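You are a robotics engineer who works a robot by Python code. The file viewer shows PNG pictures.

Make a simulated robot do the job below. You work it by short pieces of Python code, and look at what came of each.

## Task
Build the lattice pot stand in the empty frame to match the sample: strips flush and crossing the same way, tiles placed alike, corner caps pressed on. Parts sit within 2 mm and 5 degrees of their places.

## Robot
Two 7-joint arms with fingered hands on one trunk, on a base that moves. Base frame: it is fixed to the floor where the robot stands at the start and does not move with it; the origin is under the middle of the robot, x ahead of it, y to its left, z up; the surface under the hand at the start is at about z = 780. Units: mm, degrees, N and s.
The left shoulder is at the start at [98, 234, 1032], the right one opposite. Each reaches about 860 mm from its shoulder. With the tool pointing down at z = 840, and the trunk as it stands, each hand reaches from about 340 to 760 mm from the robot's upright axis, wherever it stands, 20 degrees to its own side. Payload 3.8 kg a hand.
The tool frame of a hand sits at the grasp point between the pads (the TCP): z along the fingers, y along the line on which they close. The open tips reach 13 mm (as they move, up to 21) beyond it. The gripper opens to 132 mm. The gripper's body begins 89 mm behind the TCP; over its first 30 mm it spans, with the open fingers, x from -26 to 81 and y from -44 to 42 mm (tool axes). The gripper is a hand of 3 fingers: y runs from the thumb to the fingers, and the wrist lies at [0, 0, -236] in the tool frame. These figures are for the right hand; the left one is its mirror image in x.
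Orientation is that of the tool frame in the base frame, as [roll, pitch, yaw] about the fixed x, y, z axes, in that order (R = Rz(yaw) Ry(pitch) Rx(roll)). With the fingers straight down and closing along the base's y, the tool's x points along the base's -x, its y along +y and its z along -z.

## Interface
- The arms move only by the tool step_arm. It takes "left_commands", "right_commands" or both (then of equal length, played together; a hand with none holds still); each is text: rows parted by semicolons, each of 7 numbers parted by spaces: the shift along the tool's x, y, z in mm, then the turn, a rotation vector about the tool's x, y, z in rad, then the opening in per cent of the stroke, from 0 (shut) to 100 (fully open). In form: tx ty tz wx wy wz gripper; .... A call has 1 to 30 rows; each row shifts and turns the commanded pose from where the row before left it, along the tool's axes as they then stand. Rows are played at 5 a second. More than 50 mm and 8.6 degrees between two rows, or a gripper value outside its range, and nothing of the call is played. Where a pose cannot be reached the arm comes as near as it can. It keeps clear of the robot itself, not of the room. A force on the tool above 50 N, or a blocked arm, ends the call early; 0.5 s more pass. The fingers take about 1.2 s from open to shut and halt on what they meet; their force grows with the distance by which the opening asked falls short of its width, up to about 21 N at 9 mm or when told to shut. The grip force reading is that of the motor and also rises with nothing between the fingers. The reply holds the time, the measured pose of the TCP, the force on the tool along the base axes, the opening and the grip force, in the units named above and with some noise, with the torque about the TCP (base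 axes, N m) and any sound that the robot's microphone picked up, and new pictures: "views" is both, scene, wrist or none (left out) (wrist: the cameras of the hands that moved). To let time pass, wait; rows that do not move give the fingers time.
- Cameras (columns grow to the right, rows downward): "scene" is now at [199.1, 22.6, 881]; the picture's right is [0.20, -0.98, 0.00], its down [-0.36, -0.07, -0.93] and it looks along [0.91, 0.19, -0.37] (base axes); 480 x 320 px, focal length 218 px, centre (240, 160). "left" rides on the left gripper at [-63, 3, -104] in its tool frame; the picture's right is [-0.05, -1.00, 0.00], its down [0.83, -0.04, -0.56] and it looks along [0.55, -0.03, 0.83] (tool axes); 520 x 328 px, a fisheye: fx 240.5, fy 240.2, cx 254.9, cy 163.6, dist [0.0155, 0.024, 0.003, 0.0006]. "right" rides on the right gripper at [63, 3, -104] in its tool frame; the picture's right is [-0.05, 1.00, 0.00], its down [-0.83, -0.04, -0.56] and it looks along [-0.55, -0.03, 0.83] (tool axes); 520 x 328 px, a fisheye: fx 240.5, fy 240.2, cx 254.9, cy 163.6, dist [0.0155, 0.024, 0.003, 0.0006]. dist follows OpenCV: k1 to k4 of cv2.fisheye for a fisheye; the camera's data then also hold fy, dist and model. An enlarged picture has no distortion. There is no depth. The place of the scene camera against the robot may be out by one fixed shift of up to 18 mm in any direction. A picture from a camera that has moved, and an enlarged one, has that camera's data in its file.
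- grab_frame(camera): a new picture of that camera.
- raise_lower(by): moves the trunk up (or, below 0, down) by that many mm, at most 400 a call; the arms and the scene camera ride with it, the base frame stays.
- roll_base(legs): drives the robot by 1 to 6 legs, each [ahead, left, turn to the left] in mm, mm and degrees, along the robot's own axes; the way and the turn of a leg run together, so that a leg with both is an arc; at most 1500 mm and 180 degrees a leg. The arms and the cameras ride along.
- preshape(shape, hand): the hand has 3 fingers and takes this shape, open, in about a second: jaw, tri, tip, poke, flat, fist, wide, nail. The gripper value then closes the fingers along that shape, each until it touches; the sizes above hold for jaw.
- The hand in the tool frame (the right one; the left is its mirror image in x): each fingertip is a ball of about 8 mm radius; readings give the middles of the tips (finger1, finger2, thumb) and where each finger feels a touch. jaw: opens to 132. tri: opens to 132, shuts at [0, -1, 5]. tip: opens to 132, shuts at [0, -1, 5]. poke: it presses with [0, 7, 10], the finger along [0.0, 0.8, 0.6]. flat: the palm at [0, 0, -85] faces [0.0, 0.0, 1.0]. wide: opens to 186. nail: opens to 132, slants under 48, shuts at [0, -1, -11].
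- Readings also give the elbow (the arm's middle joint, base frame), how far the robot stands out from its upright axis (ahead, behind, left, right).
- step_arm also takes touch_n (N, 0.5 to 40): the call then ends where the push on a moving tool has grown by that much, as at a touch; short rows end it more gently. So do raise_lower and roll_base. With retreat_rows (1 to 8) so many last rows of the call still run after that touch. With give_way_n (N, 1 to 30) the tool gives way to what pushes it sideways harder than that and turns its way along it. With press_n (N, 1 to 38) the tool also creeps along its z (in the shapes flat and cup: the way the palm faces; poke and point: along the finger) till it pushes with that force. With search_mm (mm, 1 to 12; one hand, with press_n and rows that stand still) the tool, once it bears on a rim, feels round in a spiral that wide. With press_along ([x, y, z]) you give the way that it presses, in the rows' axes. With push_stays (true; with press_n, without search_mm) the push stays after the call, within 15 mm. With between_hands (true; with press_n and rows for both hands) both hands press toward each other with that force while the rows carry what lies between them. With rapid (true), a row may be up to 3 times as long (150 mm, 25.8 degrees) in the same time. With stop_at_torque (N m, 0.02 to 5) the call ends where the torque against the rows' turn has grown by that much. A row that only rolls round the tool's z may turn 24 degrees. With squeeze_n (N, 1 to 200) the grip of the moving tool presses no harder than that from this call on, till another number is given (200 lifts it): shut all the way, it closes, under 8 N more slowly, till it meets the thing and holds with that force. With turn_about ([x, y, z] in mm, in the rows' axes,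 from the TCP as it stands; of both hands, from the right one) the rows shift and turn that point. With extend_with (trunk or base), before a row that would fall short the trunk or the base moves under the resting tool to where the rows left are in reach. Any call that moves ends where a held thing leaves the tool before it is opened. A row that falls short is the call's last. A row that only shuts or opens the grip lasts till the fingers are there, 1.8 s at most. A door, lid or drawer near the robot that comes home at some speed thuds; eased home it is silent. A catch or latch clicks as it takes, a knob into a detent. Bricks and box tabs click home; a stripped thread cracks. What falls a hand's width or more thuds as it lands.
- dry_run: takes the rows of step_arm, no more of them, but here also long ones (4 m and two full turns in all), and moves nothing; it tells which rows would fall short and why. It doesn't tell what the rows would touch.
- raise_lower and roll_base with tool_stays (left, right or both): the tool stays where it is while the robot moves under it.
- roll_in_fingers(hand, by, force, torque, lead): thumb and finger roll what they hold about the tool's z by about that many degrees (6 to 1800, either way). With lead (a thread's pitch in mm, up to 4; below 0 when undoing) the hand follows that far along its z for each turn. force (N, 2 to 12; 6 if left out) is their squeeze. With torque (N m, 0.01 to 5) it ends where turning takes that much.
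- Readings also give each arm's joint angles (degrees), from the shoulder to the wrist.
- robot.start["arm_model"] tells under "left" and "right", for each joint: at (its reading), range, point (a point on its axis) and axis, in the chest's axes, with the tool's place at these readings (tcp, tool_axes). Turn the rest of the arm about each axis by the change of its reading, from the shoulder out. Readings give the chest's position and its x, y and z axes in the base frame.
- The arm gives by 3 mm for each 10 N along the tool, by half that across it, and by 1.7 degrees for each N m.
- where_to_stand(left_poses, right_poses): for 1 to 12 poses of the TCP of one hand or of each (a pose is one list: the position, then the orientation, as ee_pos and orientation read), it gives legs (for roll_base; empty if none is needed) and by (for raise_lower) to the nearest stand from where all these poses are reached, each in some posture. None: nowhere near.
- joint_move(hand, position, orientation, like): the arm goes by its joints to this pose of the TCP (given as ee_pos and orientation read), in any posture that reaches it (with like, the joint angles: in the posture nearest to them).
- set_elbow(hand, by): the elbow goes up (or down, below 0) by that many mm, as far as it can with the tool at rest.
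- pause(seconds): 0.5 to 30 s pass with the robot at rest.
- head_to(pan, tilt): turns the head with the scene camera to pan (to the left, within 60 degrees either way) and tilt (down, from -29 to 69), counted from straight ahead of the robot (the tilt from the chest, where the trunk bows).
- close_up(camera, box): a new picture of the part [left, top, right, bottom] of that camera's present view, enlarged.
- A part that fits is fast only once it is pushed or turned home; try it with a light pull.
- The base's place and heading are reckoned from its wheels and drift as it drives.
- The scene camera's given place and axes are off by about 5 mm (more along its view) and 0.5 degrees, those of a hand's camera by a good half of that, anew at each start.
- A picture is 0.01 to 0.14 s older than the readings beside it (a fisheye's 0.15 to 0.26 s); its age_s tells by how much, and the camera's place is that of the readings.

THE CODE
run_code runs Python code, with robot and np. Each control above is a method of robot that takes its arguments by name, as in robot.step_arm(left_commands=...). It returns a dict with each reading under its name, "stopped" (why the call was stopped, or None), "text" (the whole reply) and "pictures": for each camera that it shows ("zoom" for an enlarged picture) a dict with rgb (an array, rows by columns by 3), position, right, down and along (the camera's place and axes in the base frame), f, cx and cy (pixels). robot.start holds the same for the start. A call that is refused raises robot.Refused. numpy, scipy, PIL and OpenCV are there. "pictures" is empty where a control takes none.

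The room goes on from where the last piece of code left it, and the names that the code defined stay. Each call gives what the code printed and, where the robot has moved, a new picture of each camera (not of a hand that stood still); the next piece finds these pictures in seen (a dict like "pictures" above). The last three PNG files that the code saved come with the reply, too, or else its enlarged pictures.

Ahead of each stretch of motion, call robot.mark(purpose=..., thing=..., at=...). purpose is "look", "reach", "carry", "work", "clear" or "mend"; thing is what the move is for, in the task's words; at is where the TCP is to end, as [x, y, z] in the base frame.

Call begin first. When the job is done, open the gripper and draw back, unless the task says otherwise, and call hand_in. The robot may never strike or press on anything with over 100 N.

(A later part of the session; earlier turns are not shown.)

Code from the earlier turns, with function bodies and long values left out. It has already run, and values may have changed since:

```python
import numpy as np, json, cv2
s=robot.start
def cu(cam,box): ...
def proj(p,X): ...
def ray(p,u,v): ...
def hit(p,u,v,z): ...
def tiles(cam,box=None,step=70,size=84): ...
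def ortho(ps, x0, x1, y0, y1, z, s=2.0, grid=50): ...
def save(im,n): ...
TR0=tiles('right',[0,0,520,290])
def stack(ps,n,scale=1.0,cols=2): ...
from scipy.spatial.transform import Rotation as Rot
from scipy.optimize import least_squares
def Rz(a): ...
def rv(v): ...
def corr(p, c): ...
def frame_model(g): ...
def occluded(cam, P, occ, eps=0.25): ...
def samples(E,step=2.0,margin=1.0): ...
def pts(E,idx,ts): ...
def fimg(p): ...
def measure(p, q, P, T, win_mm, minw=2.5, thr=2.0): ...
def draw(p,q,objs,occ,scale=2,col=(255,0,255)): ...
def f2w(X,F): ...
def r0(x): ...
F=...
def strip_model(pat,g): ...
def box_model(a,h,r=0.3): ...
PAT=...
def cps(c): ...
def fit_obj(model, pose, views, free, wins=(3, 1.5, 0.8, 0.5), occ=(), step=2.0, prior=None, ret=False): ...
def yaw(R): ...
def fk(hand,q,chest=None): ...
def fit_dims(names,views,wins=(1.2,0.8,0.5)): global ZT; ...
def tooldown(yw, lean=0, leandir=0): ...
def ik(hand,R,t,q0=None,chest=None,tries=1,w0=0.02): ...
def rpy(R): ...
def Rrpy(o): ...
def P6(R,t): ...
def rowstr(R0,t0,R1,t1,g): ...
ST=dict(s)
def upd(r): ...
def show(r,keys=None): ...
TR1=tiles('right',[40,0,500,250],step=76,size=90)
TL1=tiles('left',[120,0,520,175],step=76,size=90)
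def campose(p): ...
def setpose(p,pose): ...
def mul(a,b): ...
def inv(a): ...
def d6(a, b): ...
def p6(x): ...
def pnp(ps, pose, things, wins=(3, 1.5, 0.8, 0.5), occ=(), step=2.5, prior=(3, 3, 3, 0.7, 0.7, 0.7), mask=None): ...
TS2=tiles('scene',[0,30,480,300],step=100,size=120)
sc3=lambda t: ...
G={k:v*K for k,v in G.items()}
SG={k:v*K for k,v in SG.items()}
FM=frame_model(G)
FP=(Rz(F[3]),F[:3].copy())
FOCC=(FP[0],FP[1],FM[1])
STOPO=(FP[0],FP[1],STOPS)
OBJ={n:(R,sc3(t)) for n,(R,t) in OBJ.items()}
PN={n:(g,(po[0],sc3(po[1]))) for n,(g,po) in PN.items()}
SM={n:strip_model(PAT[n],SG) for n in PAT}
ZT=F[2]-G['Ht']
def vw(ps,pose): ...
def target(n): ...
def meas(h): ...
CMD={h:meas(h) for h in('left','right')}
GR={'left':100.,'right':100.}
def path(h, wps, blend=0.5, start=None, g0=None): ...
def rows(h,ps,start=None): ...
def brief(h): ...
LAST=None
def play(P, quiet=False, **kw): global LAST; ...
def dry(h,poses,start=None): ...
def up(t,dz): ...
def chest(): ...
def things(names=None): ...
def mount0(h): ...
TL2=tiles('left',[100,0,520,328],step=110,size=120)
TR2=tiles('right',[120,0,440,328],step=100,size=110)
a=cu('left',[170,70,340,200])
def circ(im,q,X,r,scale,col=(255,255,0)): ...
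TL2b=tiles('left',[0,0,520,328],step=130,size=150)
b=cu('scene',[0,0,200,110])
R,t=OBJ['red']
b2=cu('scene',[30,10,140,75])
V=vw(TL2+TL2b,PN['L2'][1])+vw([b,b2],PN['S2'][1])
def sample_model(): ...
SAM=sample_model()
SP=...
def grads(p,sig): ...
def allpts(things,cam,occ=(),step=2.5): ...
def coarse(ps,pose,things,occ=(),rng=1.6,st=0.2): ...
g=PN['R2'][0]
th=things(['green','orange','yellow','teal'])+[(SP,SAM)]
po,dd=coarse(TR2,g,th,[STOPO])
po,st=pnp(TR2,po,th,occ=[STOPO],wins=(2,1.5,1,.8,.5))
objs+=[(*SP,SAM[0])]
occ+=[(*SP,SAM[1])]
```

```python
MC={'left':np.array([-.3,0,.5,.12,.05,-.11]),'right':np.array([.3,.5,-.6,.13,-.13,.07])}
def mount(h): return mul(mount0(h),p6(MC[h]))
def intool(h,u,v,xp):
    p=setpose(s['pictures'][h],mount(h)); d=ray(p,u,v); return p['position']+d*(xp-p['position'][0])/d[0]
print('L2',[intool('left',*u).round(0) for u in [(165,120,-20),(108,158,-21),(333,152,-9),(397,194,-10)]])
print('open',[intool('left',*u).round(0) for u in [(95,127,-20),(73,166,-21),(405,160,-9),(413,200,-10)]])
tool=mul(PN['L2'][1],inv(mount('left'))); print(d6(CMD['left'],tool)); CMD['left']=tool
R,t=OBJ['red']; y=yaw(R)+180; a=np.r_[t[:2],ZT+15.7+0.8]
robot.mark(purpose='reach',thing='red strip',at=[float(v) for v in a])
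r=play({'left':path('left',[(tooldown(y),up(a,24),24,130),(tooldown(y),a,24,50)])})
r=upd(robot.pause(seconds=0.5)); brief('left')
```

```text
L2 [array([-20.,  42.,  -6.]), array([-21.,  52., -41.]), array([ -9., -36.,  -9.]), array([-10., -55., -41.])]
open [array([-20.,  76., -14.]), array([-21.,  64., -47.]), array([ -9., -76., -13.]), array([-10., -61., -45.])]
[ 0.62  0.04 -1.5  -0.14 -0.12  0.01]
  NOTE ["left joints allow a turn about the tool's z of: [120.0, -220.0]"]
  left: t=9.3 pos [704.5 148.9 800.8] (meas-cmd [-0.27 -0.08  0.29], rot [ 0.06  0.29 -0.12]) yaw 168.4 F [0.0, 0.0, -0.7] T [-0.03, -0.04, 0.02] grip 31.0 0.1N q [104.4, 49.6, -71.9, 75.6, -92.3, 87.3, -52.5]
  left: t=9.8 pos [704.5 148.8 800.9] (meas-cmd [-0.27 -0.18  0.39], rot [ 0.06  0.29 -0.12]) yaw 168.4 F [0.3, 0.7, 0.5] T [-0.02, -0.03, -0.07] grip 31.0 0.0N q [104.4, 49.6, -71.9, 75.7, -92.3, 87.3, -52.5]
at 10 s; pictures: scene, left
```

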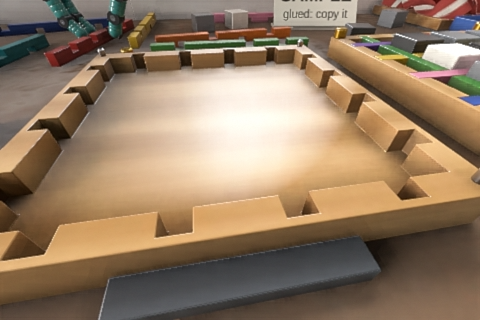

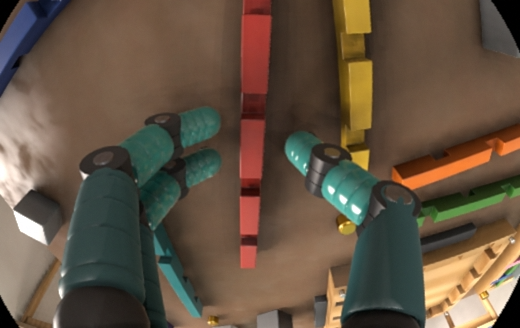

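```python
def hand_occ(h,tool):
    # finger occluders (boxes, tool frame)
    tips=np.array(ST[h+'_fingertips']); B=[]
    for i,tp in enumerate(tips):
        ay=abs(tp[1]); sg=np.sign(tp[1])
        if i<2: dip=(np.interp(ay,[8,25,74],[27,42,76]),np.interp(ay,[8,25,74],[-2,-6,-14])); pip=(np.interp(ay,[8,25,74],[44,52,64]),np.interp(ay,[8,25,74],[-36,-41,-47]))
        else: dip=(np.interp(ay,[8,27,74],[21,36,76]),np.interp(ay,[8,27,74],[-7,-9,-13])); pip=(np.interp(ay,[8,27,74],[47,55,61]),np.interp(ay,[8,27,74],[-35,-41,-45]))
        ch=[tp,np.array([tp[0],sg*dip[0],dip[1]]),np.array([tp[0],sg*pip[0],pip[1]]),np.array([tp[0],sg*25,-92.])]
        for a_,b_,r_,n_ in zip(ch[:-1],ch[1:],[8.5,10,12],[4,6,6]):
            for u in np.linspace(0,1,n_): c=a_+(b_-a_)*u; B.append((c-r_,c+r_))
    B.append((np.array([-30,-45,-236.]),np.array([30,45,-85.])))
    return (tool[0],tool[1],np.array(B))
SCP=PN['S2'][1]; SCG=PN['S2'][0]
def scene_look(boxes,th,occ=()):
    global SCP,SCG
    ps=[cu('scene',b) for b in boxes]; g=campose(ps[0]); g0=mul(g,mul(inv(SCG),SCP))
    po,dd=coarse(ps,g0,th,[STOPO]+list(occ),rng=1.0)
    po,st=pnp(ps,po,th,occ=[STOPO]+list(occ),wins=(2,1.2,.8,.5)); SCP,SCG=po,g
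    print('  scene',po[1],{k:st[k] for k in('n','med','inl')}); return ps,po
HE=[]
def hand_look(h,boxes,th,occ=(),anchor=True):
    ps=[cu(h,b) for b in boxes]; g=campose(ps[0]); g0=mul(CMD[h],mount(h)) if anchor else mul(g,p6(MC[h]))
    oc=[STOPO,hand_occ(h,mul(g0,inv(mount(h))))]+list(occ)
    po,dd=coarse(ps,g0,th,oc,rng=1.2)
    po,st=pnp(ps,po,th,occ=oc,wins=(2,1.2,.8,.5)); tool=mul(po,inv(mount(h)))
    HE.append((h,g,po,ST['robot x, y, heading'],st))
    print(f'  {h} tool {tool[1]} vs cmd {tool[1]-CMD[h][1]} rot {np.degrees(Rot.from_matrix(tool[0]@CMD[h][0].T).as_rotvec())} vs reading {po[1]-g[1]}',st)
    return ps,po,tool
def grid(x0,y0,x1,y1,nx,ny,size):
    return [[x,y,x+size,y+size] for x in np.linspace(x0,x1-size,nx) for y in np.linspace(y0,y1-size,ny)]
SB=[[0,30,150,130],[130,25,270,120],[250,25,390,120],[350,80,480,200],[0,130,150,290],[130,170,310,290],[290,160,480,290]]
ps,po,tool=hand_look('left',[[200,20,320,140],[190,110,310,230],[190,200,310,320],[310,30,430,150],[390,130,520,260],[300,200,430,328],[400,200,520,320],[100,200,220,320]],things())
V=vw(ps,po)
sp,spo=scene_look([[40,0,140,65]]+SB,[(FP,FM)])
p_,st=fit_obj(SM['red'],OBJ['red'],V+vw(sp,spo),[0,1,2,5],occ=[FOCC,hand_occ('left',tool)],wins=(2,1,.6)); print(p_[1],yaw(p_[0]),st,'in tool',mul(inv(tool),p_)[1])
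im2=cv2.resize(sp[0]['rgb'],None,fx=2.5,fy=2.5,interpolation=cv2.INTER_CUBIC)
for f in ST['left_fingertips']: circ(im2,setpose(sp[0],spo),tool[0]@f+tool[1],8,2.5)
save(im2,'s1.png')
```

```text
left tool [704.01 148.72 799.87] vs cmd [-0.76 -0.26 -0.65] rot [ 0.09  0.65 -0.17] vs reading [-0.24  0.   -2.18] {'n': 1248, 'med': 0.143, 'inl': 0.75, 'sd': [0.11, 0.14, 0.16, 0.05, 0.03, 0.03]}
  scene [294.79 -20.22 878.23] {'n': 1410, 'med': 0.073, 'inl': 0.91}
[705.06 149.88 799.22] -10.658128067459824 {'n': 761, 'med': 0.128, 'inl': 0.82} in tool [-0.81  1.36  0.64]
at 10 s; pictures: s1.png
```

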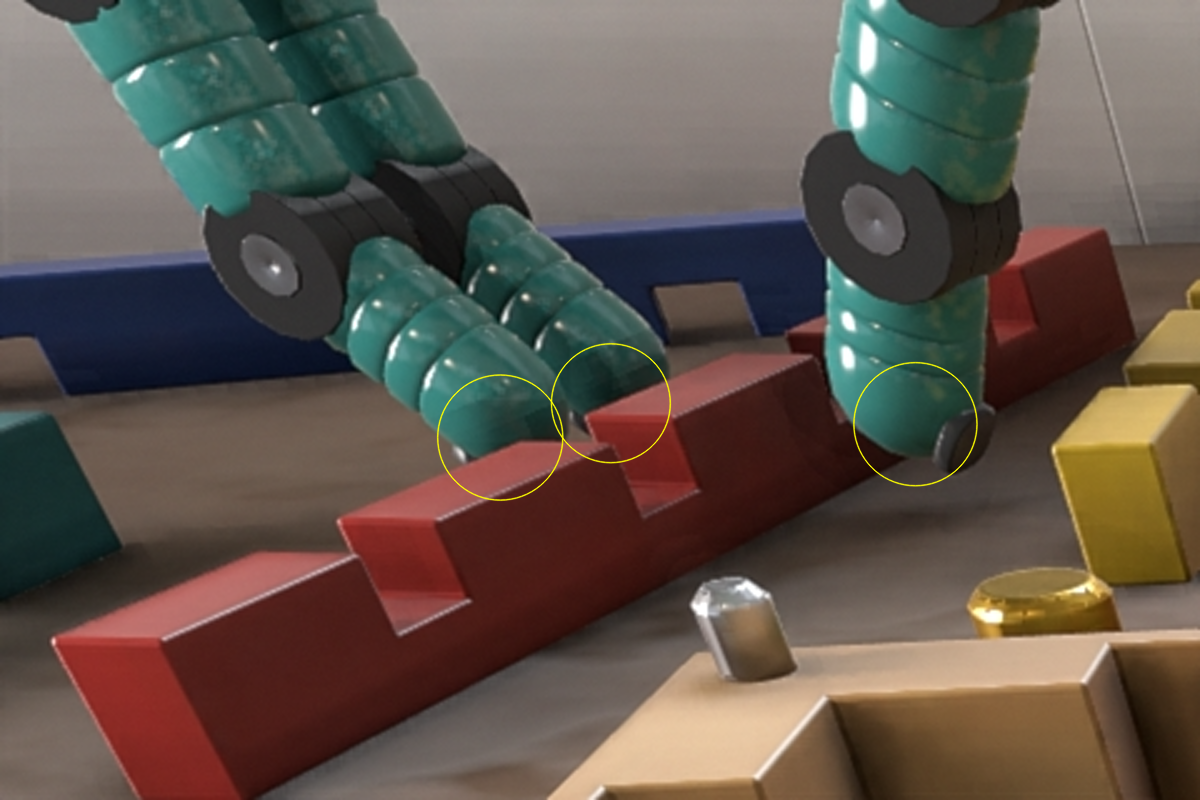

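```python
OBJ['red']=p_
CMD['left']=(CMD['left'][0],CMD['left'][1]+[-.5,-.2,0.3])
y=yaw(p_[0])+180; a=np.r_[p_[1][:2],799.8]
robot.mark(purpose='reach',thing='red strip',at=[float(v) for v in a])
r=play({'left':[(tooldown(y),a,16),(tooldown(y),a,8),(tooldown(y),a,0),(tooldown(y),a,0)]},squeeze_n=16); show(r,['left_finger','touch'])
assert 6<ST['left_grip_width']<14
T=target('red'); b=up(T[1],15.7+4); Rb=tooldown(yaw(T[0])+180)
robot.mark(purpose='carry',thing='red strip',at=[float(v) for v in b])
r=play({'left':path('left',[(tooldown(y),up(a,48),0,90),(Rb,up(b,20),0,180),(Rb,b,0,50)])})
r=upd(robot.pause(seconds=0.5)); brief('left'); show(r,['left_finger','touch'])
```

```text
NOTE ['left_mean force: [0.45, 0.09, -0.02]', 'left_touch: [[-12.1, 6.9, 4.1], [12.1, 6.8, 3.5], [-0.9, -4.6, 3.0]]', 'right_mean force: [-0.07, -0.04, 0.01]', "left joints allow a turn about the tool's z of: [120.0, -220.0]"]
  left: t=11.3 pos [705.7 149.9 799.3] (meas-cmd [ 0.64  0.02 -0.5 ], rot [-0.02  0.41 -0.04]) yaw 169.3 F [-0.3, -0.3, -0.6] T [-0.01, -0.01, 0.01] grip 13.0 15.7N q [104.3, 49.5, -71.9, 75.2, -92.4, 87.2, -52.2]
  left_fingertips [[-11.5, 12.3, 3.7], [11.8, 13.3, 3.9], [-0.2, -11.1, 3.0]]
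  left_touch [[-12.1, 6.9, 4.1], [12.1, 6.8, 3.5], [-0.9, -4.6, 3.0]]
  NOTE ['left_touch: [[-12.4, 7.8, 4.2], [12.1, 7.6, 3.8], [0.3, -5.0, 2.1]]', "left joints allow a turn about the tool's z of: [190.0, -150.0]"]
  left: t=15.2 pos [448.9 -45.4 828. ] (meas-cmd [-0.17 -0.32  1.08], rot [-0.31  0.29 -0.12]) yaw -177.5 F [0.3, 0.5, -0.7] T [-0.01, 0.02, 0.02] grip 12.5 16.2N q [111.8, 31.9, -73.5, 115.4, -92.0, 90.8, 20.0]
  left: t=15.7 pos [448.8 -45.4 827.9] (meas-cmd [-0.27 -0.32  0.98], rot [-0.41  0.18 -0.12]) yaw -177.5 F [-0.1, -0.2, 0.1] T [-0.03, 0.0, 0.0] grip 12.5 16.0N q [111.8, 31.9, -73.5, 115.4, -92.0, 90.8, 20.0]
  left_fingertips [[-12.7, 12.4, 3.6], [12.2, 12.0, 3.8], [-0.2, -11.1, 3.0]]
  left_touch [[-11.9, 6.8, 3.9], [11.1, 7.0, 3.5], [-0.1, -5.0, 2.9]]
at 16 s; pictures: scene, left
```

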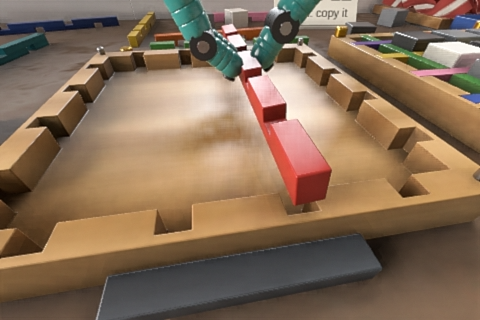

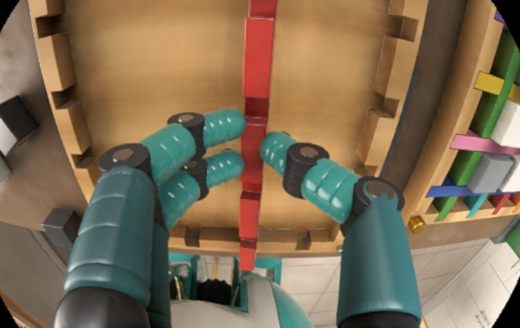

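```python
PLACED={}
def placed_things(): return [(FP,FM)]+[(PLACED[n],SM[n]) for n in PLACED]
def oc_of(pose,model): return (pose[0],pose[1],model[1])
HB=[[205,0,305,100],[205,90,305,190],[200,190,300,290],[15,0,135,120],[350,0,470,120],[30,110,130,210],[330,110,430,210],[130,200,220,290],[270,200,360,290]]
def report(pose,T,L=109.):
    rel=mul(inv(T),pose); e=[rel[0]@[x,0,-15.7]+rel[1] for x in(-L,L)]
    print('  rel to target: centre',rel[1],'rot',np.degrees(Rot.from_matrix(rel[0]).as_rotvec()),' bottom ends',e[0],e[1]); return rel
def look_strip(h,n,guess,sboxes,other=None,oboxes=None,hb=HB,first=False):
    tool0=CMD[h]; oc=[oc_of(guess,SM[n])]
    ps,po,tool=hand_look(h,hb,placed_things(),oc); ho=hand_occ(h,tool)
    sp,spo=scene_look(sboxes,placed_things(),oc+[ho])
    Vs={'hand':vw(ps,po),'scene':vw(sp,spo)}
    if other:
        op,opo,_=hand_look(other,oboxes,placed_things()+[(SP,SAM)],oc+[ho]); Vs['other']=vw(op,opo)
    g=mul(mul(tool,inv(tool0)),guess); occ=[oc_of(*x) for x in placed_things()]+[ho]
    V=sum(Vs.values(),[])
    pose,st=fit_obj(SM[n],g,V,range(6),occ=occ,wins=(3,2,1.2,.8,.5) if first else (1.5,.8,.5),step=1.5); print('  strip',st,'in tool',mul(inv(tool),pose)[1]); rel=report(pose,target(n))
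    for k,v in Vs.items():
        if k=='other': continue
        p2,st=fit_obj(SM[n],pose,v,range(6),occ=occ,wins=(.6,),step=1.5,prior=(.3,.3,.3,.3,.2,.2)); print('   only',k,st,end=''); report(p2,target(n))
    return dict(pose=pose,tool=tool,V=Vs,occ=occ)
def overlay(L,n,sel,name='s1.png',scale=1.6,cols=2,model=None):
    m=SM[n] if model is None else model
    objs=[(*L['pose'],m[0])]+[(*p,mm[0]) for p,mm in placed_things()]; occ=L['occ']+[oc_of(L['pose'],m)]
    stack([draw(*L['V'][k][i],objs,occ,scale) for k,i in sel],name,cols=cols)
INH=mul(inv((tooldown(y),a)),OBJ['red'])
L=look_strip('left','red',mul(CMD['left'],INH),[[255,130,365,225],[225,60,325,140],[200,20,290,85]]+SB,'right',[[230,170,330,250],[290,170,390,250],[230,230,330,310],[290,230,390,310],[190,60,300,170],[290,60,400,170]],first=True)
overlay(L,'red',[('hand',0),('hand',2),('scene',0),('scene',2),('other',0),('other',1)],cols=2)
```

```text
left tool [449.4  -45.42 828.34] vs cmd [ 0.33 -0.34  1.42] rot [-0.29  0.26 -0.26] vs reading [-0.    1.08 -0.8 ] {'n': 888, 'med': 0.098, 'inl': 0.9, 'sd': [0.16, 0.11, 0.05, 0.03, 0.04, 0.02]}
  scene [294.63 -20.23 876.73] {'n': 1166, 'med': 0.062, 'inl': 0.92}
  right tool [ 531.71 -277.24  930.15] vs cmd [ 1.71 -2.24  0.15] rot [ 0.03  0.18 -0.02] vs reading [ 2.58 -3.88  2.4 ] {'n': 1117, 'med': 0.073, 'inl': 0.81, 'sd': [0.29, 0.19, 0.12, 0.04, 0.05, 0.02]}
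  strip {'n': 2217, 'med': 0.11, 'inl': 0.81} in tool [ 0.73  1.35 -0.38]
  rel to target: centre [-0.4  1.  21.5] rot [-8.44 -0.3  -0.02]  bottom ends [-109.32   -1.3     5.39] [108.68  -1.3    6.54]
   only hand {'n': 418, 'med': 0.069, 'inl': 0.81}  rel to target: centre [-0.05  0.73 21.88] rot [-7.61 -0.31 -0.11]  bottom ends [-108.97   -1.18    5.72] [109.03  -1.52   6.93]
   only scene {'n': 786, 'med': 0.05, 'inl': 0.79}  rel to target: centre [-0.21  0.91 21.4 ] rot [-7.74 -0.37  0.05]  bottom ends [-109.1    -1.34    5.14] [108.89  -1.07   6.54]
at 16 s; pictures: none, as the robot has not moved
```

```python
overlay(L,'red',[('hand',0),('hand',2),('scene',0),('scene',2)],name='s2.png',scale=1.5)
```

```text
at 16 s; pictures: s2.png
```

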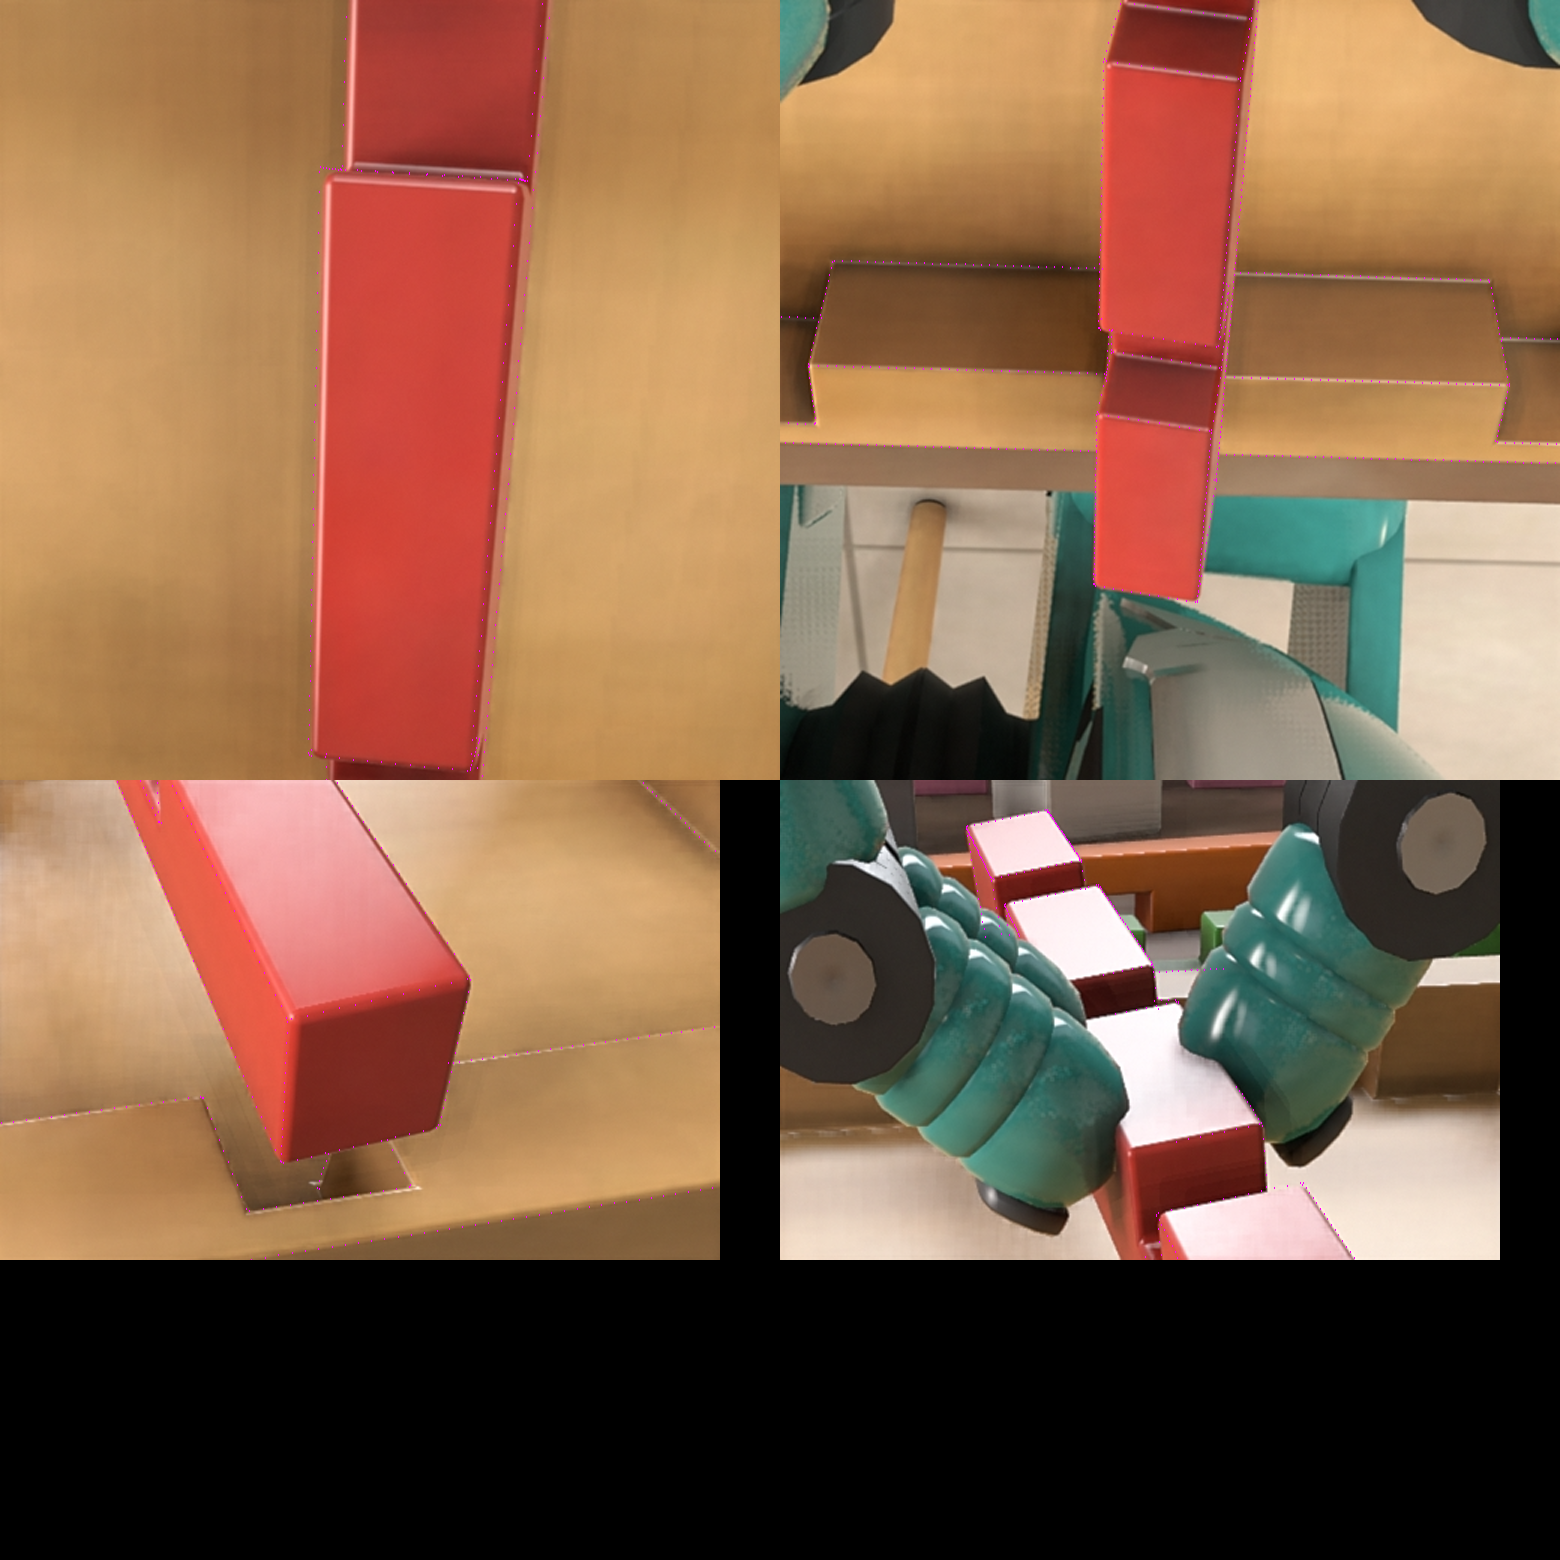

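```python
_play=play
def play(P,quiet=False,**kw):
    global LAST
    n=max(len(v) for v in P.values()); P={h:v+[v[-1]]*(n-len(v)) for h,v in P.items()}
    nc=int(np.ceil(n/30)); cuts=np.linspace(0,n,nc+1).round().astype(int)
    for a,b in zip(cuts[:-1],cuts[1:]):
        r=upd(robot.step_arm(**{h+'_commands':rows(h,v[a:b]) for h,v in P.items()},**kw)); LAST=r
        for h,v in P.items(): CMD[h]=v[b-1][:2]; GR[h]=v[b-1][2]
        extra=[l for l in r['text'].split('\n') if l.split(':')[0] not in s and 'joints allow' not in l and '_touch' not in l]
        if extra: print('  NOTE',extra)
        if r['stopped']:
            print('  STOPPED',r['stopped'])
            for h in P: brief(h); CMD[h]=meas(h)
            return r
    if not quiet:
        for h in P: brief(h)
    return r
def settle(t=0.5):
    r=upd(robot.pause(seconds=t)); return r
def des(n,dz,dx=0,dy=0): return mul(target(n),(np.eye(3),np.array([dx,dy,dz])))
def align(h,L,D,v=25,blend=0.3,**kw):
    CMD[h]=L['tool']; inh=mul(inv(L['tool']),L['pose']); T=mul(D,inv(inh))
    r=play({h:path(h,[(T[0],T[1],None,v,20)],blend=blend)},**kw); return r,inh
robot.mark(purpose='carry',thing='red strip',at=[float(v) for v in target('red')[1]])
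r,inh=align('left',L,des('red',17.3)); settle()
RB=[[255,130,365,225],[225,60,325,140],[200,20,290,85]]
L=look_strip('left','red',mul(CMD['left'],inh),RB+SB)
overlay(L,'red',[('hand',1),('hand',2),('scene',0),('scene',2)],name='s1.png',scale=1.4)
```

```text
left: t=16.9 pos [451.  -45.6 822.2] (meas-cmd [ 1.15  0.73 -1.75], rot [ 0.35 -0.09  0.15]) yaw -177.4 F [-0.1, 0.7, 0.8] T [0.05, 0.0, -0.03] grip 12.5 16.0N q [114.6, 26.1, -76.4, 108.2, -88.7, 96.3, 19.4]
  left tool [450.3  -45.83 823.06] vs cmd [ 0.46  0.5  -0.89] rot [ 0.26 -0.05 -0.03] vs reading [-0.67 -0.12 -0.49] {'n': 864, 'med': 0.103, 'inl': 0.88, 'sd': [0.18, 0.1, 0.06, 0.03, 0.05, 0.02]}
  scene [294.64 -20.28 876.77] {'n': 1157, 'med': 0.061, 'inl': 0.92}
  strip {'n': 1185, 'med': 0.128, 'inl': 0.86} in tool [ 0.72  1.04 -0.36]
  rel to target: centre [ 0.49  0.17 16.36] rot [ 1.24 -0.06 -0.03]  bottom ends [-108.5     0.58    0.56] [109.5    0.44   0.77]
   only hand {'n': 420, 'med': 0.094, 'inl': 0.81}  rel to target: centre [ 0.13  0.19 15.96] rot [ 0.9   0.08 -0.1 ]  bottom ends [-108.89    0.63    0.41] [109.11   0.24   0.12]
   only scene {'n': 760, 'med': 0.111, 'inl': 0.87}  rel to target: centre [ 1.07 -0.07 16.04] rot [ 2.   -0.22  0.11]  bottom ends [-107.86    0.29   -0.08] [110.13   0.67   0.78]
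at 17 s; pictures: scene, left, s1.png
```

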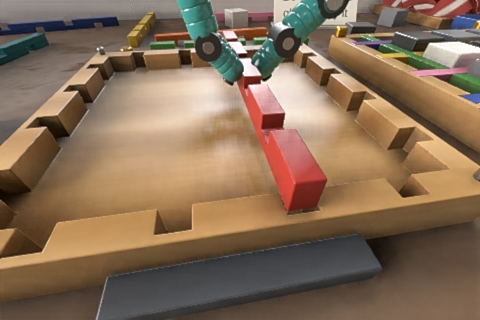

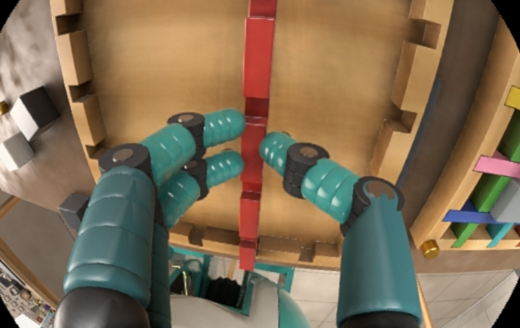

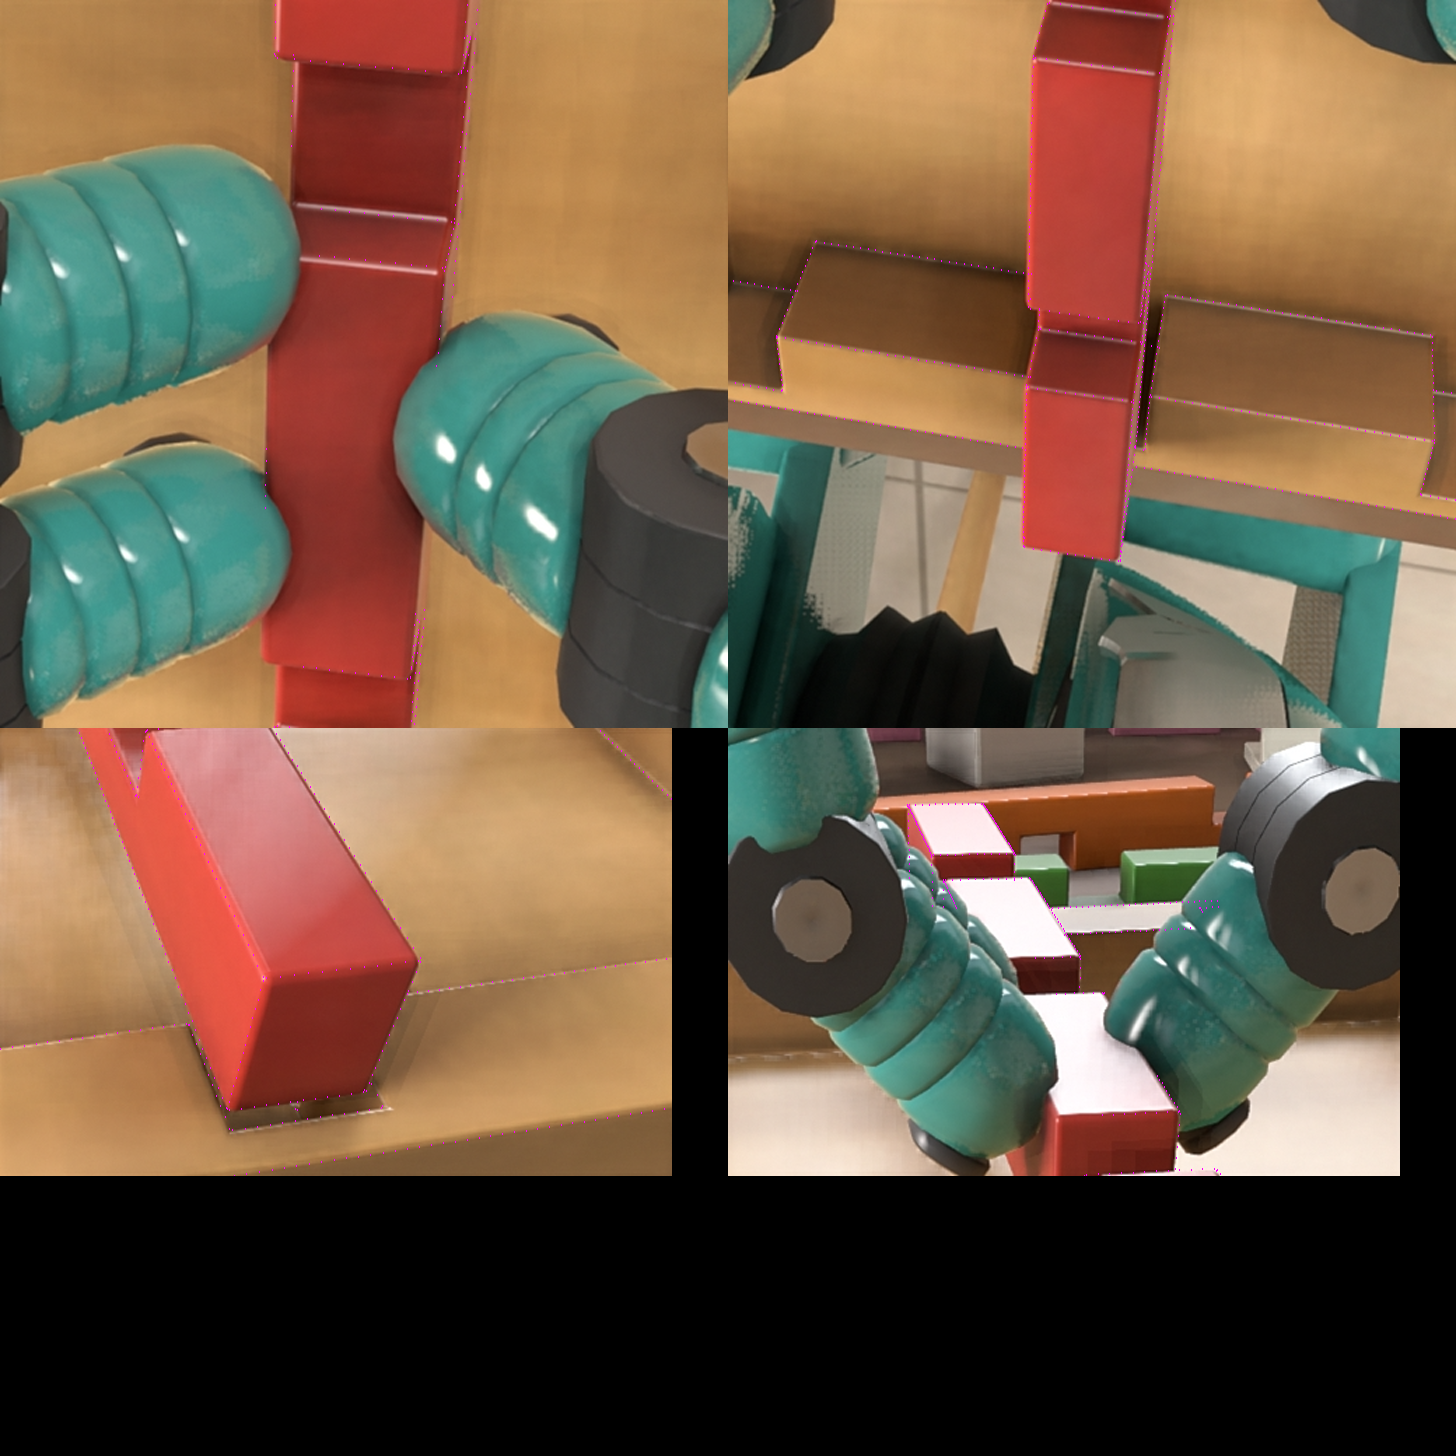

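```python
def insert(h,n,L,zs,dx=0,dy=0,touch=4,**kw):
    CMD[h]=L['tool']; inh=mul(inv(L['tool']),L['pose']); z0=ST[h+'_ee_pos'][2]; rel0=mul(inv(target(n)),L['pose'])[1][2]
    ps=[(*mul(des(n,z,dx,dy),inv(inh)),GR[h]) for z in zs]
    r=play({h:ps},touch_n=touch,**kw); print('  height over flush by readings ~',round(rel0+ST[h+'_ee_pos'][2]-z0,1)); return r,inh
robot.mark(purpose='carry',thing='red strip',at=[float(v) for v in target('red')[1]])
r,inh=insert('left','red',L,[16.5,16.3,15,13.5,11,8,5,2.5,1,0,-1,-1.8])
print(r['text'][:300])
```

```text
left: t=20.1 pos [449.7 -46.  806.4] (meas-cmd [-0.13  0.04  1.48], rot [-0.17 -0.    0.16]) yaw -177.4 F [0.0, 0.7, 3.3] T [0.01, -0.02, 0.0] grip 11.9 16.4N q [112.7, 26.5, -77.4, 108.9, -91.1, 94.4, 19.3]
  height over flush by readings ~ 0.3
t: 20.1
left_ee_pos: [449.7, -46.0, 806.4]
left_orientation: [173.0, -0.6, -177.4]
left_wrist_force: [0.0, 0.7, 3.3]
left_wrist_torque: [0.01, -0.02, 0.0]
left_grip_width: 11.9
left_grasp_force: 16.4
left_shape: jaw
left_fingertips: [[-12.7, 12.4, 3.6], [12.2, 12.0, 3.8], [-0.4, -11.2, 2.6]]
left_to
at 20 s; pictures: scene, left
```

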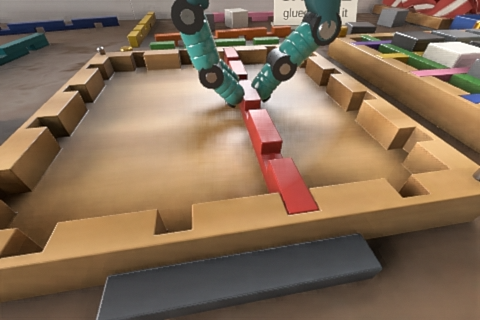

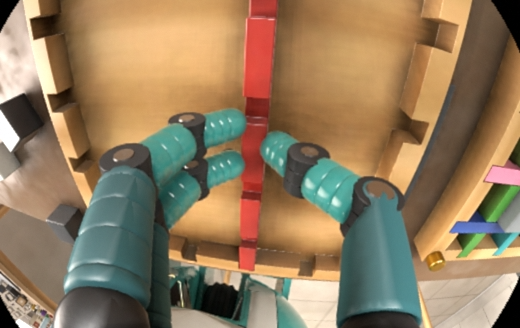

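```python
Lred=L
Rc,tc=CMD['left']
robot.mark(purpose='clear',thing='red strip',at=[float(v) for v in up(tc,50)])
r=play({'left':[(Rc,up(tc,1.0),10),(Rc,up(tc,1.6),17),(Rc,up(tc,2.0),20)]})
R,t=OBJ['yellow']; y=yaw(R); a=t+R@[3.5,0,0]; a[2]=800
robot.mark(purpose='reach',thing='yellow strip',at=[float(v) for v in a])
P=path('left',[(Rc,up(tc,45),24,110),(tooldown(y),up(a,55)+[-30,0,0],24,200),(tooldown(y),up(a,22),24,110)])
print(robot.dry_run(left_commands=rows('left',P))['text'][:200])
r=play({'left':P}); settle()
```

```text
left: t=21.4 pos [450.6 -47.  806.4] (meas-cmd [ 0.77 -0.96 -0.52], rot [-0.17 -0.    0.16]) yaw -177.4 F [-0.2, 0.5, 0.2] T [-0.01, 0.0, -0.02] grip 24.0 0.1N q [112.7, 26.5, -77.4, 108.7, -91.0, 94.4, 19.1]
every row is in reach
left fingertips at the last pose, as now bent (base frame): [[782.0, 118.0, 817.0], [758.0, 117.0, 817.0], [772.0, 76.0, 818.0]]
  left: t=24.7 pos [769.2  99.1 820.1] (meas-cmd [-2.58  3.11 -1.9 ], rot [-0.2  -0.11  0.06]) yaw -177.6 F [0.1, -0.2, 0.5] T [-0.01, 0.02, 0.02] grip 30.0 0.0N q [112.2, 32.5, -73.2, 44.4, -91.6, 88.9, -51.4]
at 25 s; pictures: scene, left
```

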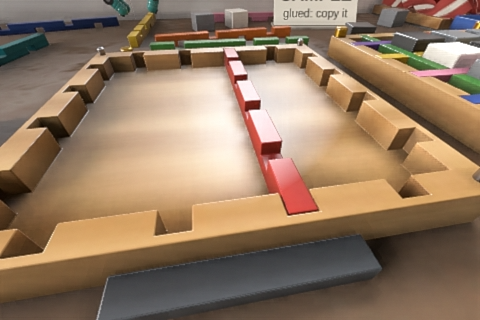

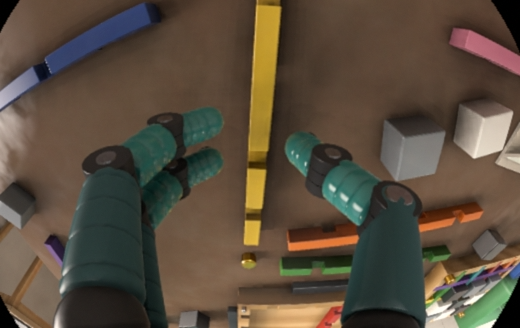

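```python
class Mdl:
    def __init__(s_,EB,r):
        E,Bx=EB; s_.E=np.array(E); s_.Bx=np.array(Bx); s_.r=r; N1=[];N2=[];cv=[]
        def ins(P): return ((P>s_.Bx[:,0])&(P<s_.Bx[:,1])).all(1).any()
        for a,b in s_.E:
            k=np.argmax(abs(b-a)); i,j=[x for x in range(3) if x!=k]; m=a*.53+b*.47; q=[]
            for si in(-1,1):
                for sj in(-1,1):
                    if ins(m+0.45*(si*np.eye(3)[i]+sj*np.eye(3)[j])): q.append((si,sj))
            if len(q)==1: N1.append(-q[0][0]*np.eye(3)[i]); N2.append(-q[0][1]*np.eye(3)[j]); cv.append(1)
            else: N1.append(np.eye(3)[i]); N2.append(np.eye(3)[j]); cv.append(0)
        s_.N1,s_.N2,s_.cv=np.array(N1),np.array(N2),np.array(cv,bool); s_.cache={}
    def __getitem__(s_,i): return (s_.E,s_.Bx)[i]
    def __iter__(s_): return iter((s_.E,s_.Bx))
    def vis(s_,pose,cam,occ,step=2.0):
        if step not in s_.cache: s_.cache[step]=samples(s_.E,step,max(1.0,s_.r+.5))
        idx,ts=s_.cache[step]; R,t=pose; P=pts(s_.E,idx,ts); T=s_.E[idx,1]-s_.E[idx,0]; T/=np.linalg.norm(T,axis=1)[:,None]
        n1,n2,cv=s_.N1[idx],s_.N2[idx],s_.cv[idx]; v=R.T@(cam-t)-(P-s_.r*(n1+n2)); a=(v*n1).sum(1); b=(v*n2).sum(1); nr=np.hypot(a,b)+1e-9; a/=nr; b/=nr
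        both=(a>0)&(b>0); m=np.where(both[:,None],(n1+n2)/2**.5,abs(b)[:,None]*n1+abs(a)[:,None]*n2)
        off=np.where(cv[:,None],m-n1-n2,0)
        wgt=np.where(cv,np.where(both,0.5*np.clip(np.minimum(a,b)*4,0,1),np.clip(np.maximum(a,b)*6,0.3,1)),0.35)
        ok=~(cv&(a<=0)&(b<=0))&(wgt>.1)&~occluded(cam,P@R.T+t,list(occ)+[(R,t,s_.Bx)],eps=0.15)
        return dict(P=(P+s_.r*off)[ok],T=T[ok],w=wgt[ok],idx=idx[ok],ts=ts[ok],off=off[ok])
def fit_obj(model,pose,views,free,wins=(3,1.5,0.8,0.5),occ=(),step=2.0,prior=None):
    R,t=pose; free=list(free); pose0=pose
    for win in wins:
        obs=[]; vis={}
        for p,q in views:
            k=tuple(q['position'].round(2))
            if k not in vis: vis[k]=model.vis((R,t),q['position'],occ,step)
            v=vis[k]
            if len(v['P'])==0: continue
            sel,m,n,g,sc=measure(p,q,v['P']@R.T+t,v['T']@R.T,win)
            if len(sel)>2: obs.append((q,v['P'][sel],m,n,v['w'][sel]*np.clip(sc/4,.3,1)/sc,sc))
        if not obs: return (R,t),None
        def up_(x):
            d=np.zeros(6); d[free]=x; return R@rv(d[3:]),t+R@d[:3]
        def res(x):
            R2,t2=up_(x)
            return np.concatenate([((proj(q,P@R2.T+t2)-m)*n).sum(1)*w for q,P,m,n,w,sc in obs]+[x*0.01 if prior is None else (d6(pose0,(R2,t2))/np.array(prior))[free]*0.15])
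        o=least_squares(res,np.zeros(len(free)),loss='cauchy',f_scale=max(0.1,win/5),max_nfev=30)
        R,t=up_(o.x)
    r=o.fun[:-len(free)]/np.concatenate([w*sc for q,P,m,n,w,sc in obs])
    return (R,t),dict(n=len(r),med=round(float(np.median(abs(r))),3),inl=round(float((abs(r)<.3).mean()),2))
def allpts(things,cam,occ=(),step=2.5,wts=False):
    oc=list(occ)+[oc_of(*x) for x in things]; vs=[(po,m.vis(po,cam,oc,step)) for po,m in things]
    P=np.concatenate([v['P']@po[0].T+po[1] for po,v in vs]); T=np.concatenate([v['T']@po[0].T for po,v in vs]); w=np.concatenate([v['w'] for po,v in vs])
    return (P,T,w) if wts else (P,T)
def pnp(ps,pose,things,wins=(3,1.5,.8,.5),occ=(),step=2.0,prior=(3,3,3,.7,.7,.7)):
    P,T,W=allpts(things,pose[1],occ,step,True); pose0=pose
    for win in wins:
        obs=[]
        for p in ps:
            sel,m,n,g,sc=measure(p,setpose(p,pose),P,T,win)
            if len(sel)>2: obs.append((p,sel,m,n,W[sel]*np.clip(sc/4,.3,1)/sc,sc))
        def res(x):
            po=mul(pose,p6(x))
            return np.concatenate([((proj(setpose(p,po),P[sel])-m)*n).sum(1)*w for p,sel,m,n,w,sc in obs]+[d6(pose0,po)/np.array(prior)*0.1])
        o=least_squares(res,np.zeros(6),loss='cauchy',f_scale=max(0.1,win/5),max_nfev=30)
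        pose=mul(pose,p6(o.x))
    r=o.fun[:-6]/np.concatenate([w*sc for *_,w,sc in obs]); C=np.linalg.inv(o.jac.T@o.jac)*0.1**2*9
    return pose,dict(n=len(r),med=round(float(np.median(abs(r))),3),inl=round(float((abs(r)<.3).mean()),2),sd=np.sqrt(np.diag(C)).round(2).tolist())
RF,RS=0.3,0.7
SG.update(L=109.5,w=6.0,h=15.9,nw=6.4)
FM=Mdl(frame_model(G),RF); SM={n:Mdl(strip_model(PAT[n],SG),RS) for n in PAT}; SAM=Mdl(sample_model(),0.3)
PLACED['red']=target('red')
NB=grid(0,30,480,290,5,3,105)
sp,spo=scene_look(NB+[[265,150,335,220]],placed_things())
# joint calibration of sizes from the near views
fk_='A B C w hw Ht'.split(); sk_='L w h nw'.split()
sets=[dict(ps=sp,cam=spo,strip=0,occ=[]),dict(ps=[p for p,q in Lred['V']['scene']],cam=campose(Lred['V']['scene'][0][1]),strip=1,occ=Lred['occ'][-1:]),dict(ps=[p for p,q in Lred['V']['hand']],cam=campose(Lred['V']['hand'][0][1]),strip=1,occ=Lred['occ'][-1:]),dict(ps=TR2,cam=PN['R2'][1],strip=None,occ=[]),dict(ps=TL2,cam=PN['L2'][1],strip=None,occ=[]),dict(ps=TR0,cam=PN['R0'][1],strip=None,occ=[])]
SPS=[target('red'),Lred['pose']]
for win in (.9,.6,.5):
    obs=[]
    for j,S_ in enumerate(sets):
        ths=[(FP,FM,None)]+([(SPS[S_['strip']],SM['red'],S_['strip'])] if S_['strip'] is not None else []); oc=[STOPO]+S_['occ']+[oc_of(a_,b_) for a_,b_,_ in ths]
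        for po,m_,k in ths:
            v=m_.vis(po,S_['cam'][1],oc,2.0)
            for p in S_['ps']:
                sel,m,n,g,sc=measure(p,setpose(p,S_['cam']),v['P']@po[0].T+po[1],v['T']@po[0].T,win)
                if len(sel)>2: obs.append((j,k,p,v['idx'][sel],v['ts'][sel],v['off'][sel],m,n,v['w'][sel]*np.clip(sc/4,.3,1)/sc))
    def res(x):
        Ef=frame_model(G|dict(zip(fk_,x[:6])))[0]; Es=strip_model(PAT['red'],SG|dict(zip(sk_,x[6:10])))[0]; sp_=[mul(SPS[k],p6(x[12+6*k:18+6*k])) for k in(0,1)]; cs=[mul(S_['cam'],p6(x[24+6*j:30+6*j])) for j,S_ in enumerate(sets)]; r=[]
        for j,k,p,idx,ts,off,m,n,w in obs:
            po=FP if k is None else sp_[k]; P=pts(Ef if k is None else Es,idx,ts)+off*(x[10] if k is None else x[11])
            r.append(((proj(setpose(p,cs[j]),P@po[0].T+po[1])-m)*n).sum(1)*w)
        return np.concatenate(r)
    o=least_squares(res,np.r_[[G[k] for k in fk_],[SG[k] for k in sk_],RF,RS,np.zeros(12+6*len(sets))],loss='cauchy',f_scale=0.1,max_nfev=12); x=o.x
    G.update(zip(fk_,x[:6])); SG.update(zip(sk_,x[6:10])); RF,RS=x[10:12]; SPS=[mul(SPS[k],p6(x[12+6*k:18+6*k])) for k in(0,1)]
    for j,S_ in enumerate(sets): S_['cam']=mul(S_['cam'],p6(x[24+6*j:30+6*j]))
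    FM=Mdl(frame_model(G),RF); SM={n:Mdl(strip_model(PAT[n],SG),RS) for n in PAT}
    print(x[:12],np.median(abs(o.fun)).round(3))
for k in(0,1): report(SPS[k],target('red'))
```

```text
scene [294.64 -19.65 877.01] {'n': 3200, 'med': 0.12, 'inl': 0.86}
[114.07  98.85 109.91   6.35  15.81  23.64 109.64   5.88  16.1    6.46   0.67   0.79] 0.043
[114.08  98.79 109.85   6.33  15.81  23.72 109.81   5.93  16.19   6.38   0.81   1.07] 0.041
[114.08  98.79 109.85   6.33  15.81  23.72 109.9    5.95  16.23   6.37   0.81   1.16] 0.041
  rel to target: centre [-0.71 -0.21  0.54] rot [ 0.3   0.13 -0.09]  bottom ends [-109.74    0.04  -14.91] [108.26  -0.3  -15.4 ]
  rel to target: centre [ 0.46  0.11 16.5 ] rot [ 1.52  0.04 -0.16]  bottom ends [-108.55    0.82    0.88] [109.45   0.23   0.74]
at 25 s; pictures: 323_zoom.png, 324_zoom.png, 325_zoom.png
```

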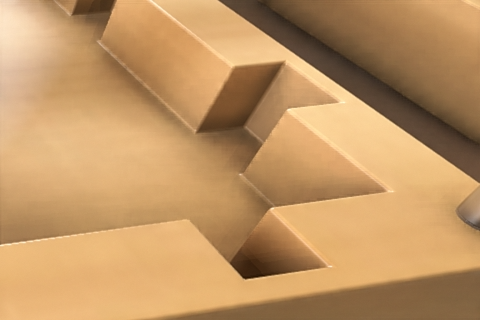

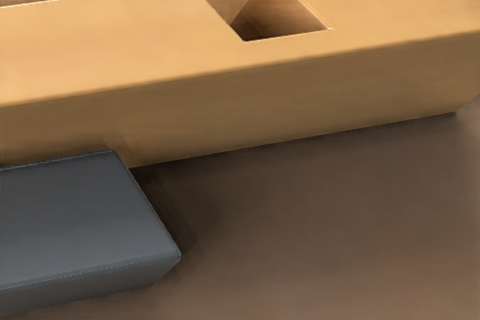

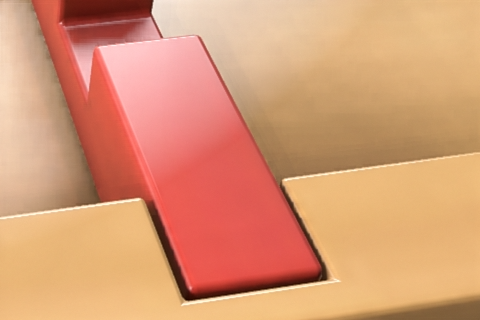

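```python
G.update(A=114.,B=98.95,C=110.,w=6.42,hw=15.85,Ht=23.5); SG.update(L=109.5,w=5.93,h=15.9,nw=6.45); RF,RS=0.45,0.85
FM=Mdl(frame_model(G),RF); SM={n:Mdl(strip_model(PAT[n],SG),RS) for n in PAT}; FOCC=oc_of(FP,FM); ZT=F[2]-23.5
spo,st=pnp(sp,spo,[(FP,FM)],wins=(.8,.5),occ=[STOPO,oc_of(PLACED['red'],SM['red'])]); SCP=spo; print(spo[1],st)
for fr in ([0,1,5],range(6)):
    p_,st=fit_obj(SM['red'],target('red'),vw(sp,spo),fr,occ=[FOCC],wins=(1,.6,.5),step=1.5); print(st,end=''); report(p_,target('red'))
    if len(fr)==3: PLACED['red']=p_
OBJ.pop('red')
for n in OBJ: OBJ[n]=(OBJ[n][0],np.r_[OBJ[n][1][:2],ZT+15.9])
def things(): return placed_things()+[(OBJ[n],SM[n]) for n in OBJ]
PB=[[205,0,315,110],[200,90,300,190],[200,180,290,270],[270,200,370,300],[400,190,500,290],[40,0,170,130],[420,0,520,100],[200,270,320,328],[0,200,100,300],[400,260,500,328]]
cm=CMD['left']; CMD['left']=meas('left')
ps,po,tool=hand_look('left',PB,things()); CMD['left']=cm
for fr in ([0,1,5],[0,1,2,5]):
    p_,st=fit_obj(SM['yellow'],OBJ['yellow'],vw(ps,po),fr,occ=[hand_occ('left',tool)],wins=(2,1,.6)); print(p_[1],yaw(p_[0]),st,'in tool',mul(inv(tool),p_)[1])
print(ST['left_fingertips'],ST['left_orientation'],rpy(tool[0]))
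```

```text
[294.68 -20.12 876.95] {'n': 2534, 'med': 0.083, 'inl': 0.93, 'sd': [0.06, 0.03, 0.03, 0.01, 0.01, 0.01]}
{'n': 873, 'med': 0.12, 'inl': 0.88}  rel to target: centre [ 0.15 -0.34  0.  ] rot [ 0.    0.   -0.01]  bottom ends [-108.85   -0.31  -15.7 ] [109.15  -0.36 -15.7 ]
{'n': 866, 'med': 0.067, 'inl': 0.85}  rel to target: centre [-0.24 -0.33  0.3 ] rot [ 0.59  0.   -0.03]  bottom ends [-109.24   -0.11  -15.4 ] [108.76  -0.24 -15.41]
  left tool [768.61  99.55 820.77] vs cmd [-0.59  0.65  0.47] rot [-0.14  0.06  0.32] vs reading [-0.57  2.51 -1.22] {'n': 1142, 'med': 0.199, 'inl': 0.65, 'sd': [0.11, 0.22, 0.06, 0.06, 0.03, 0.02]}
[775.3   96.65 799.62] -177.33570646800035 {'n': 252, 'med': 0.066, 'inl': 0.93} in tool [-6.5  -3.09 21.19]
[774.93  96.59 799.15] -177.3358669117703 {'n': 252, 'med': 0.085, 'inl': 0.95} in tool [-6.12 -3.13 21.66]
[[-12.1, 23.4, 5.4], [11.9, 23.6, 6.5], [0.6, -25.6, 4.2]] [-179.8, 0.2, -177.6] [-179.66    0.13 -177.28]
at 25 s; pictures: 333_zoom.png, 334_zoom.png, 335_zoom.png
```

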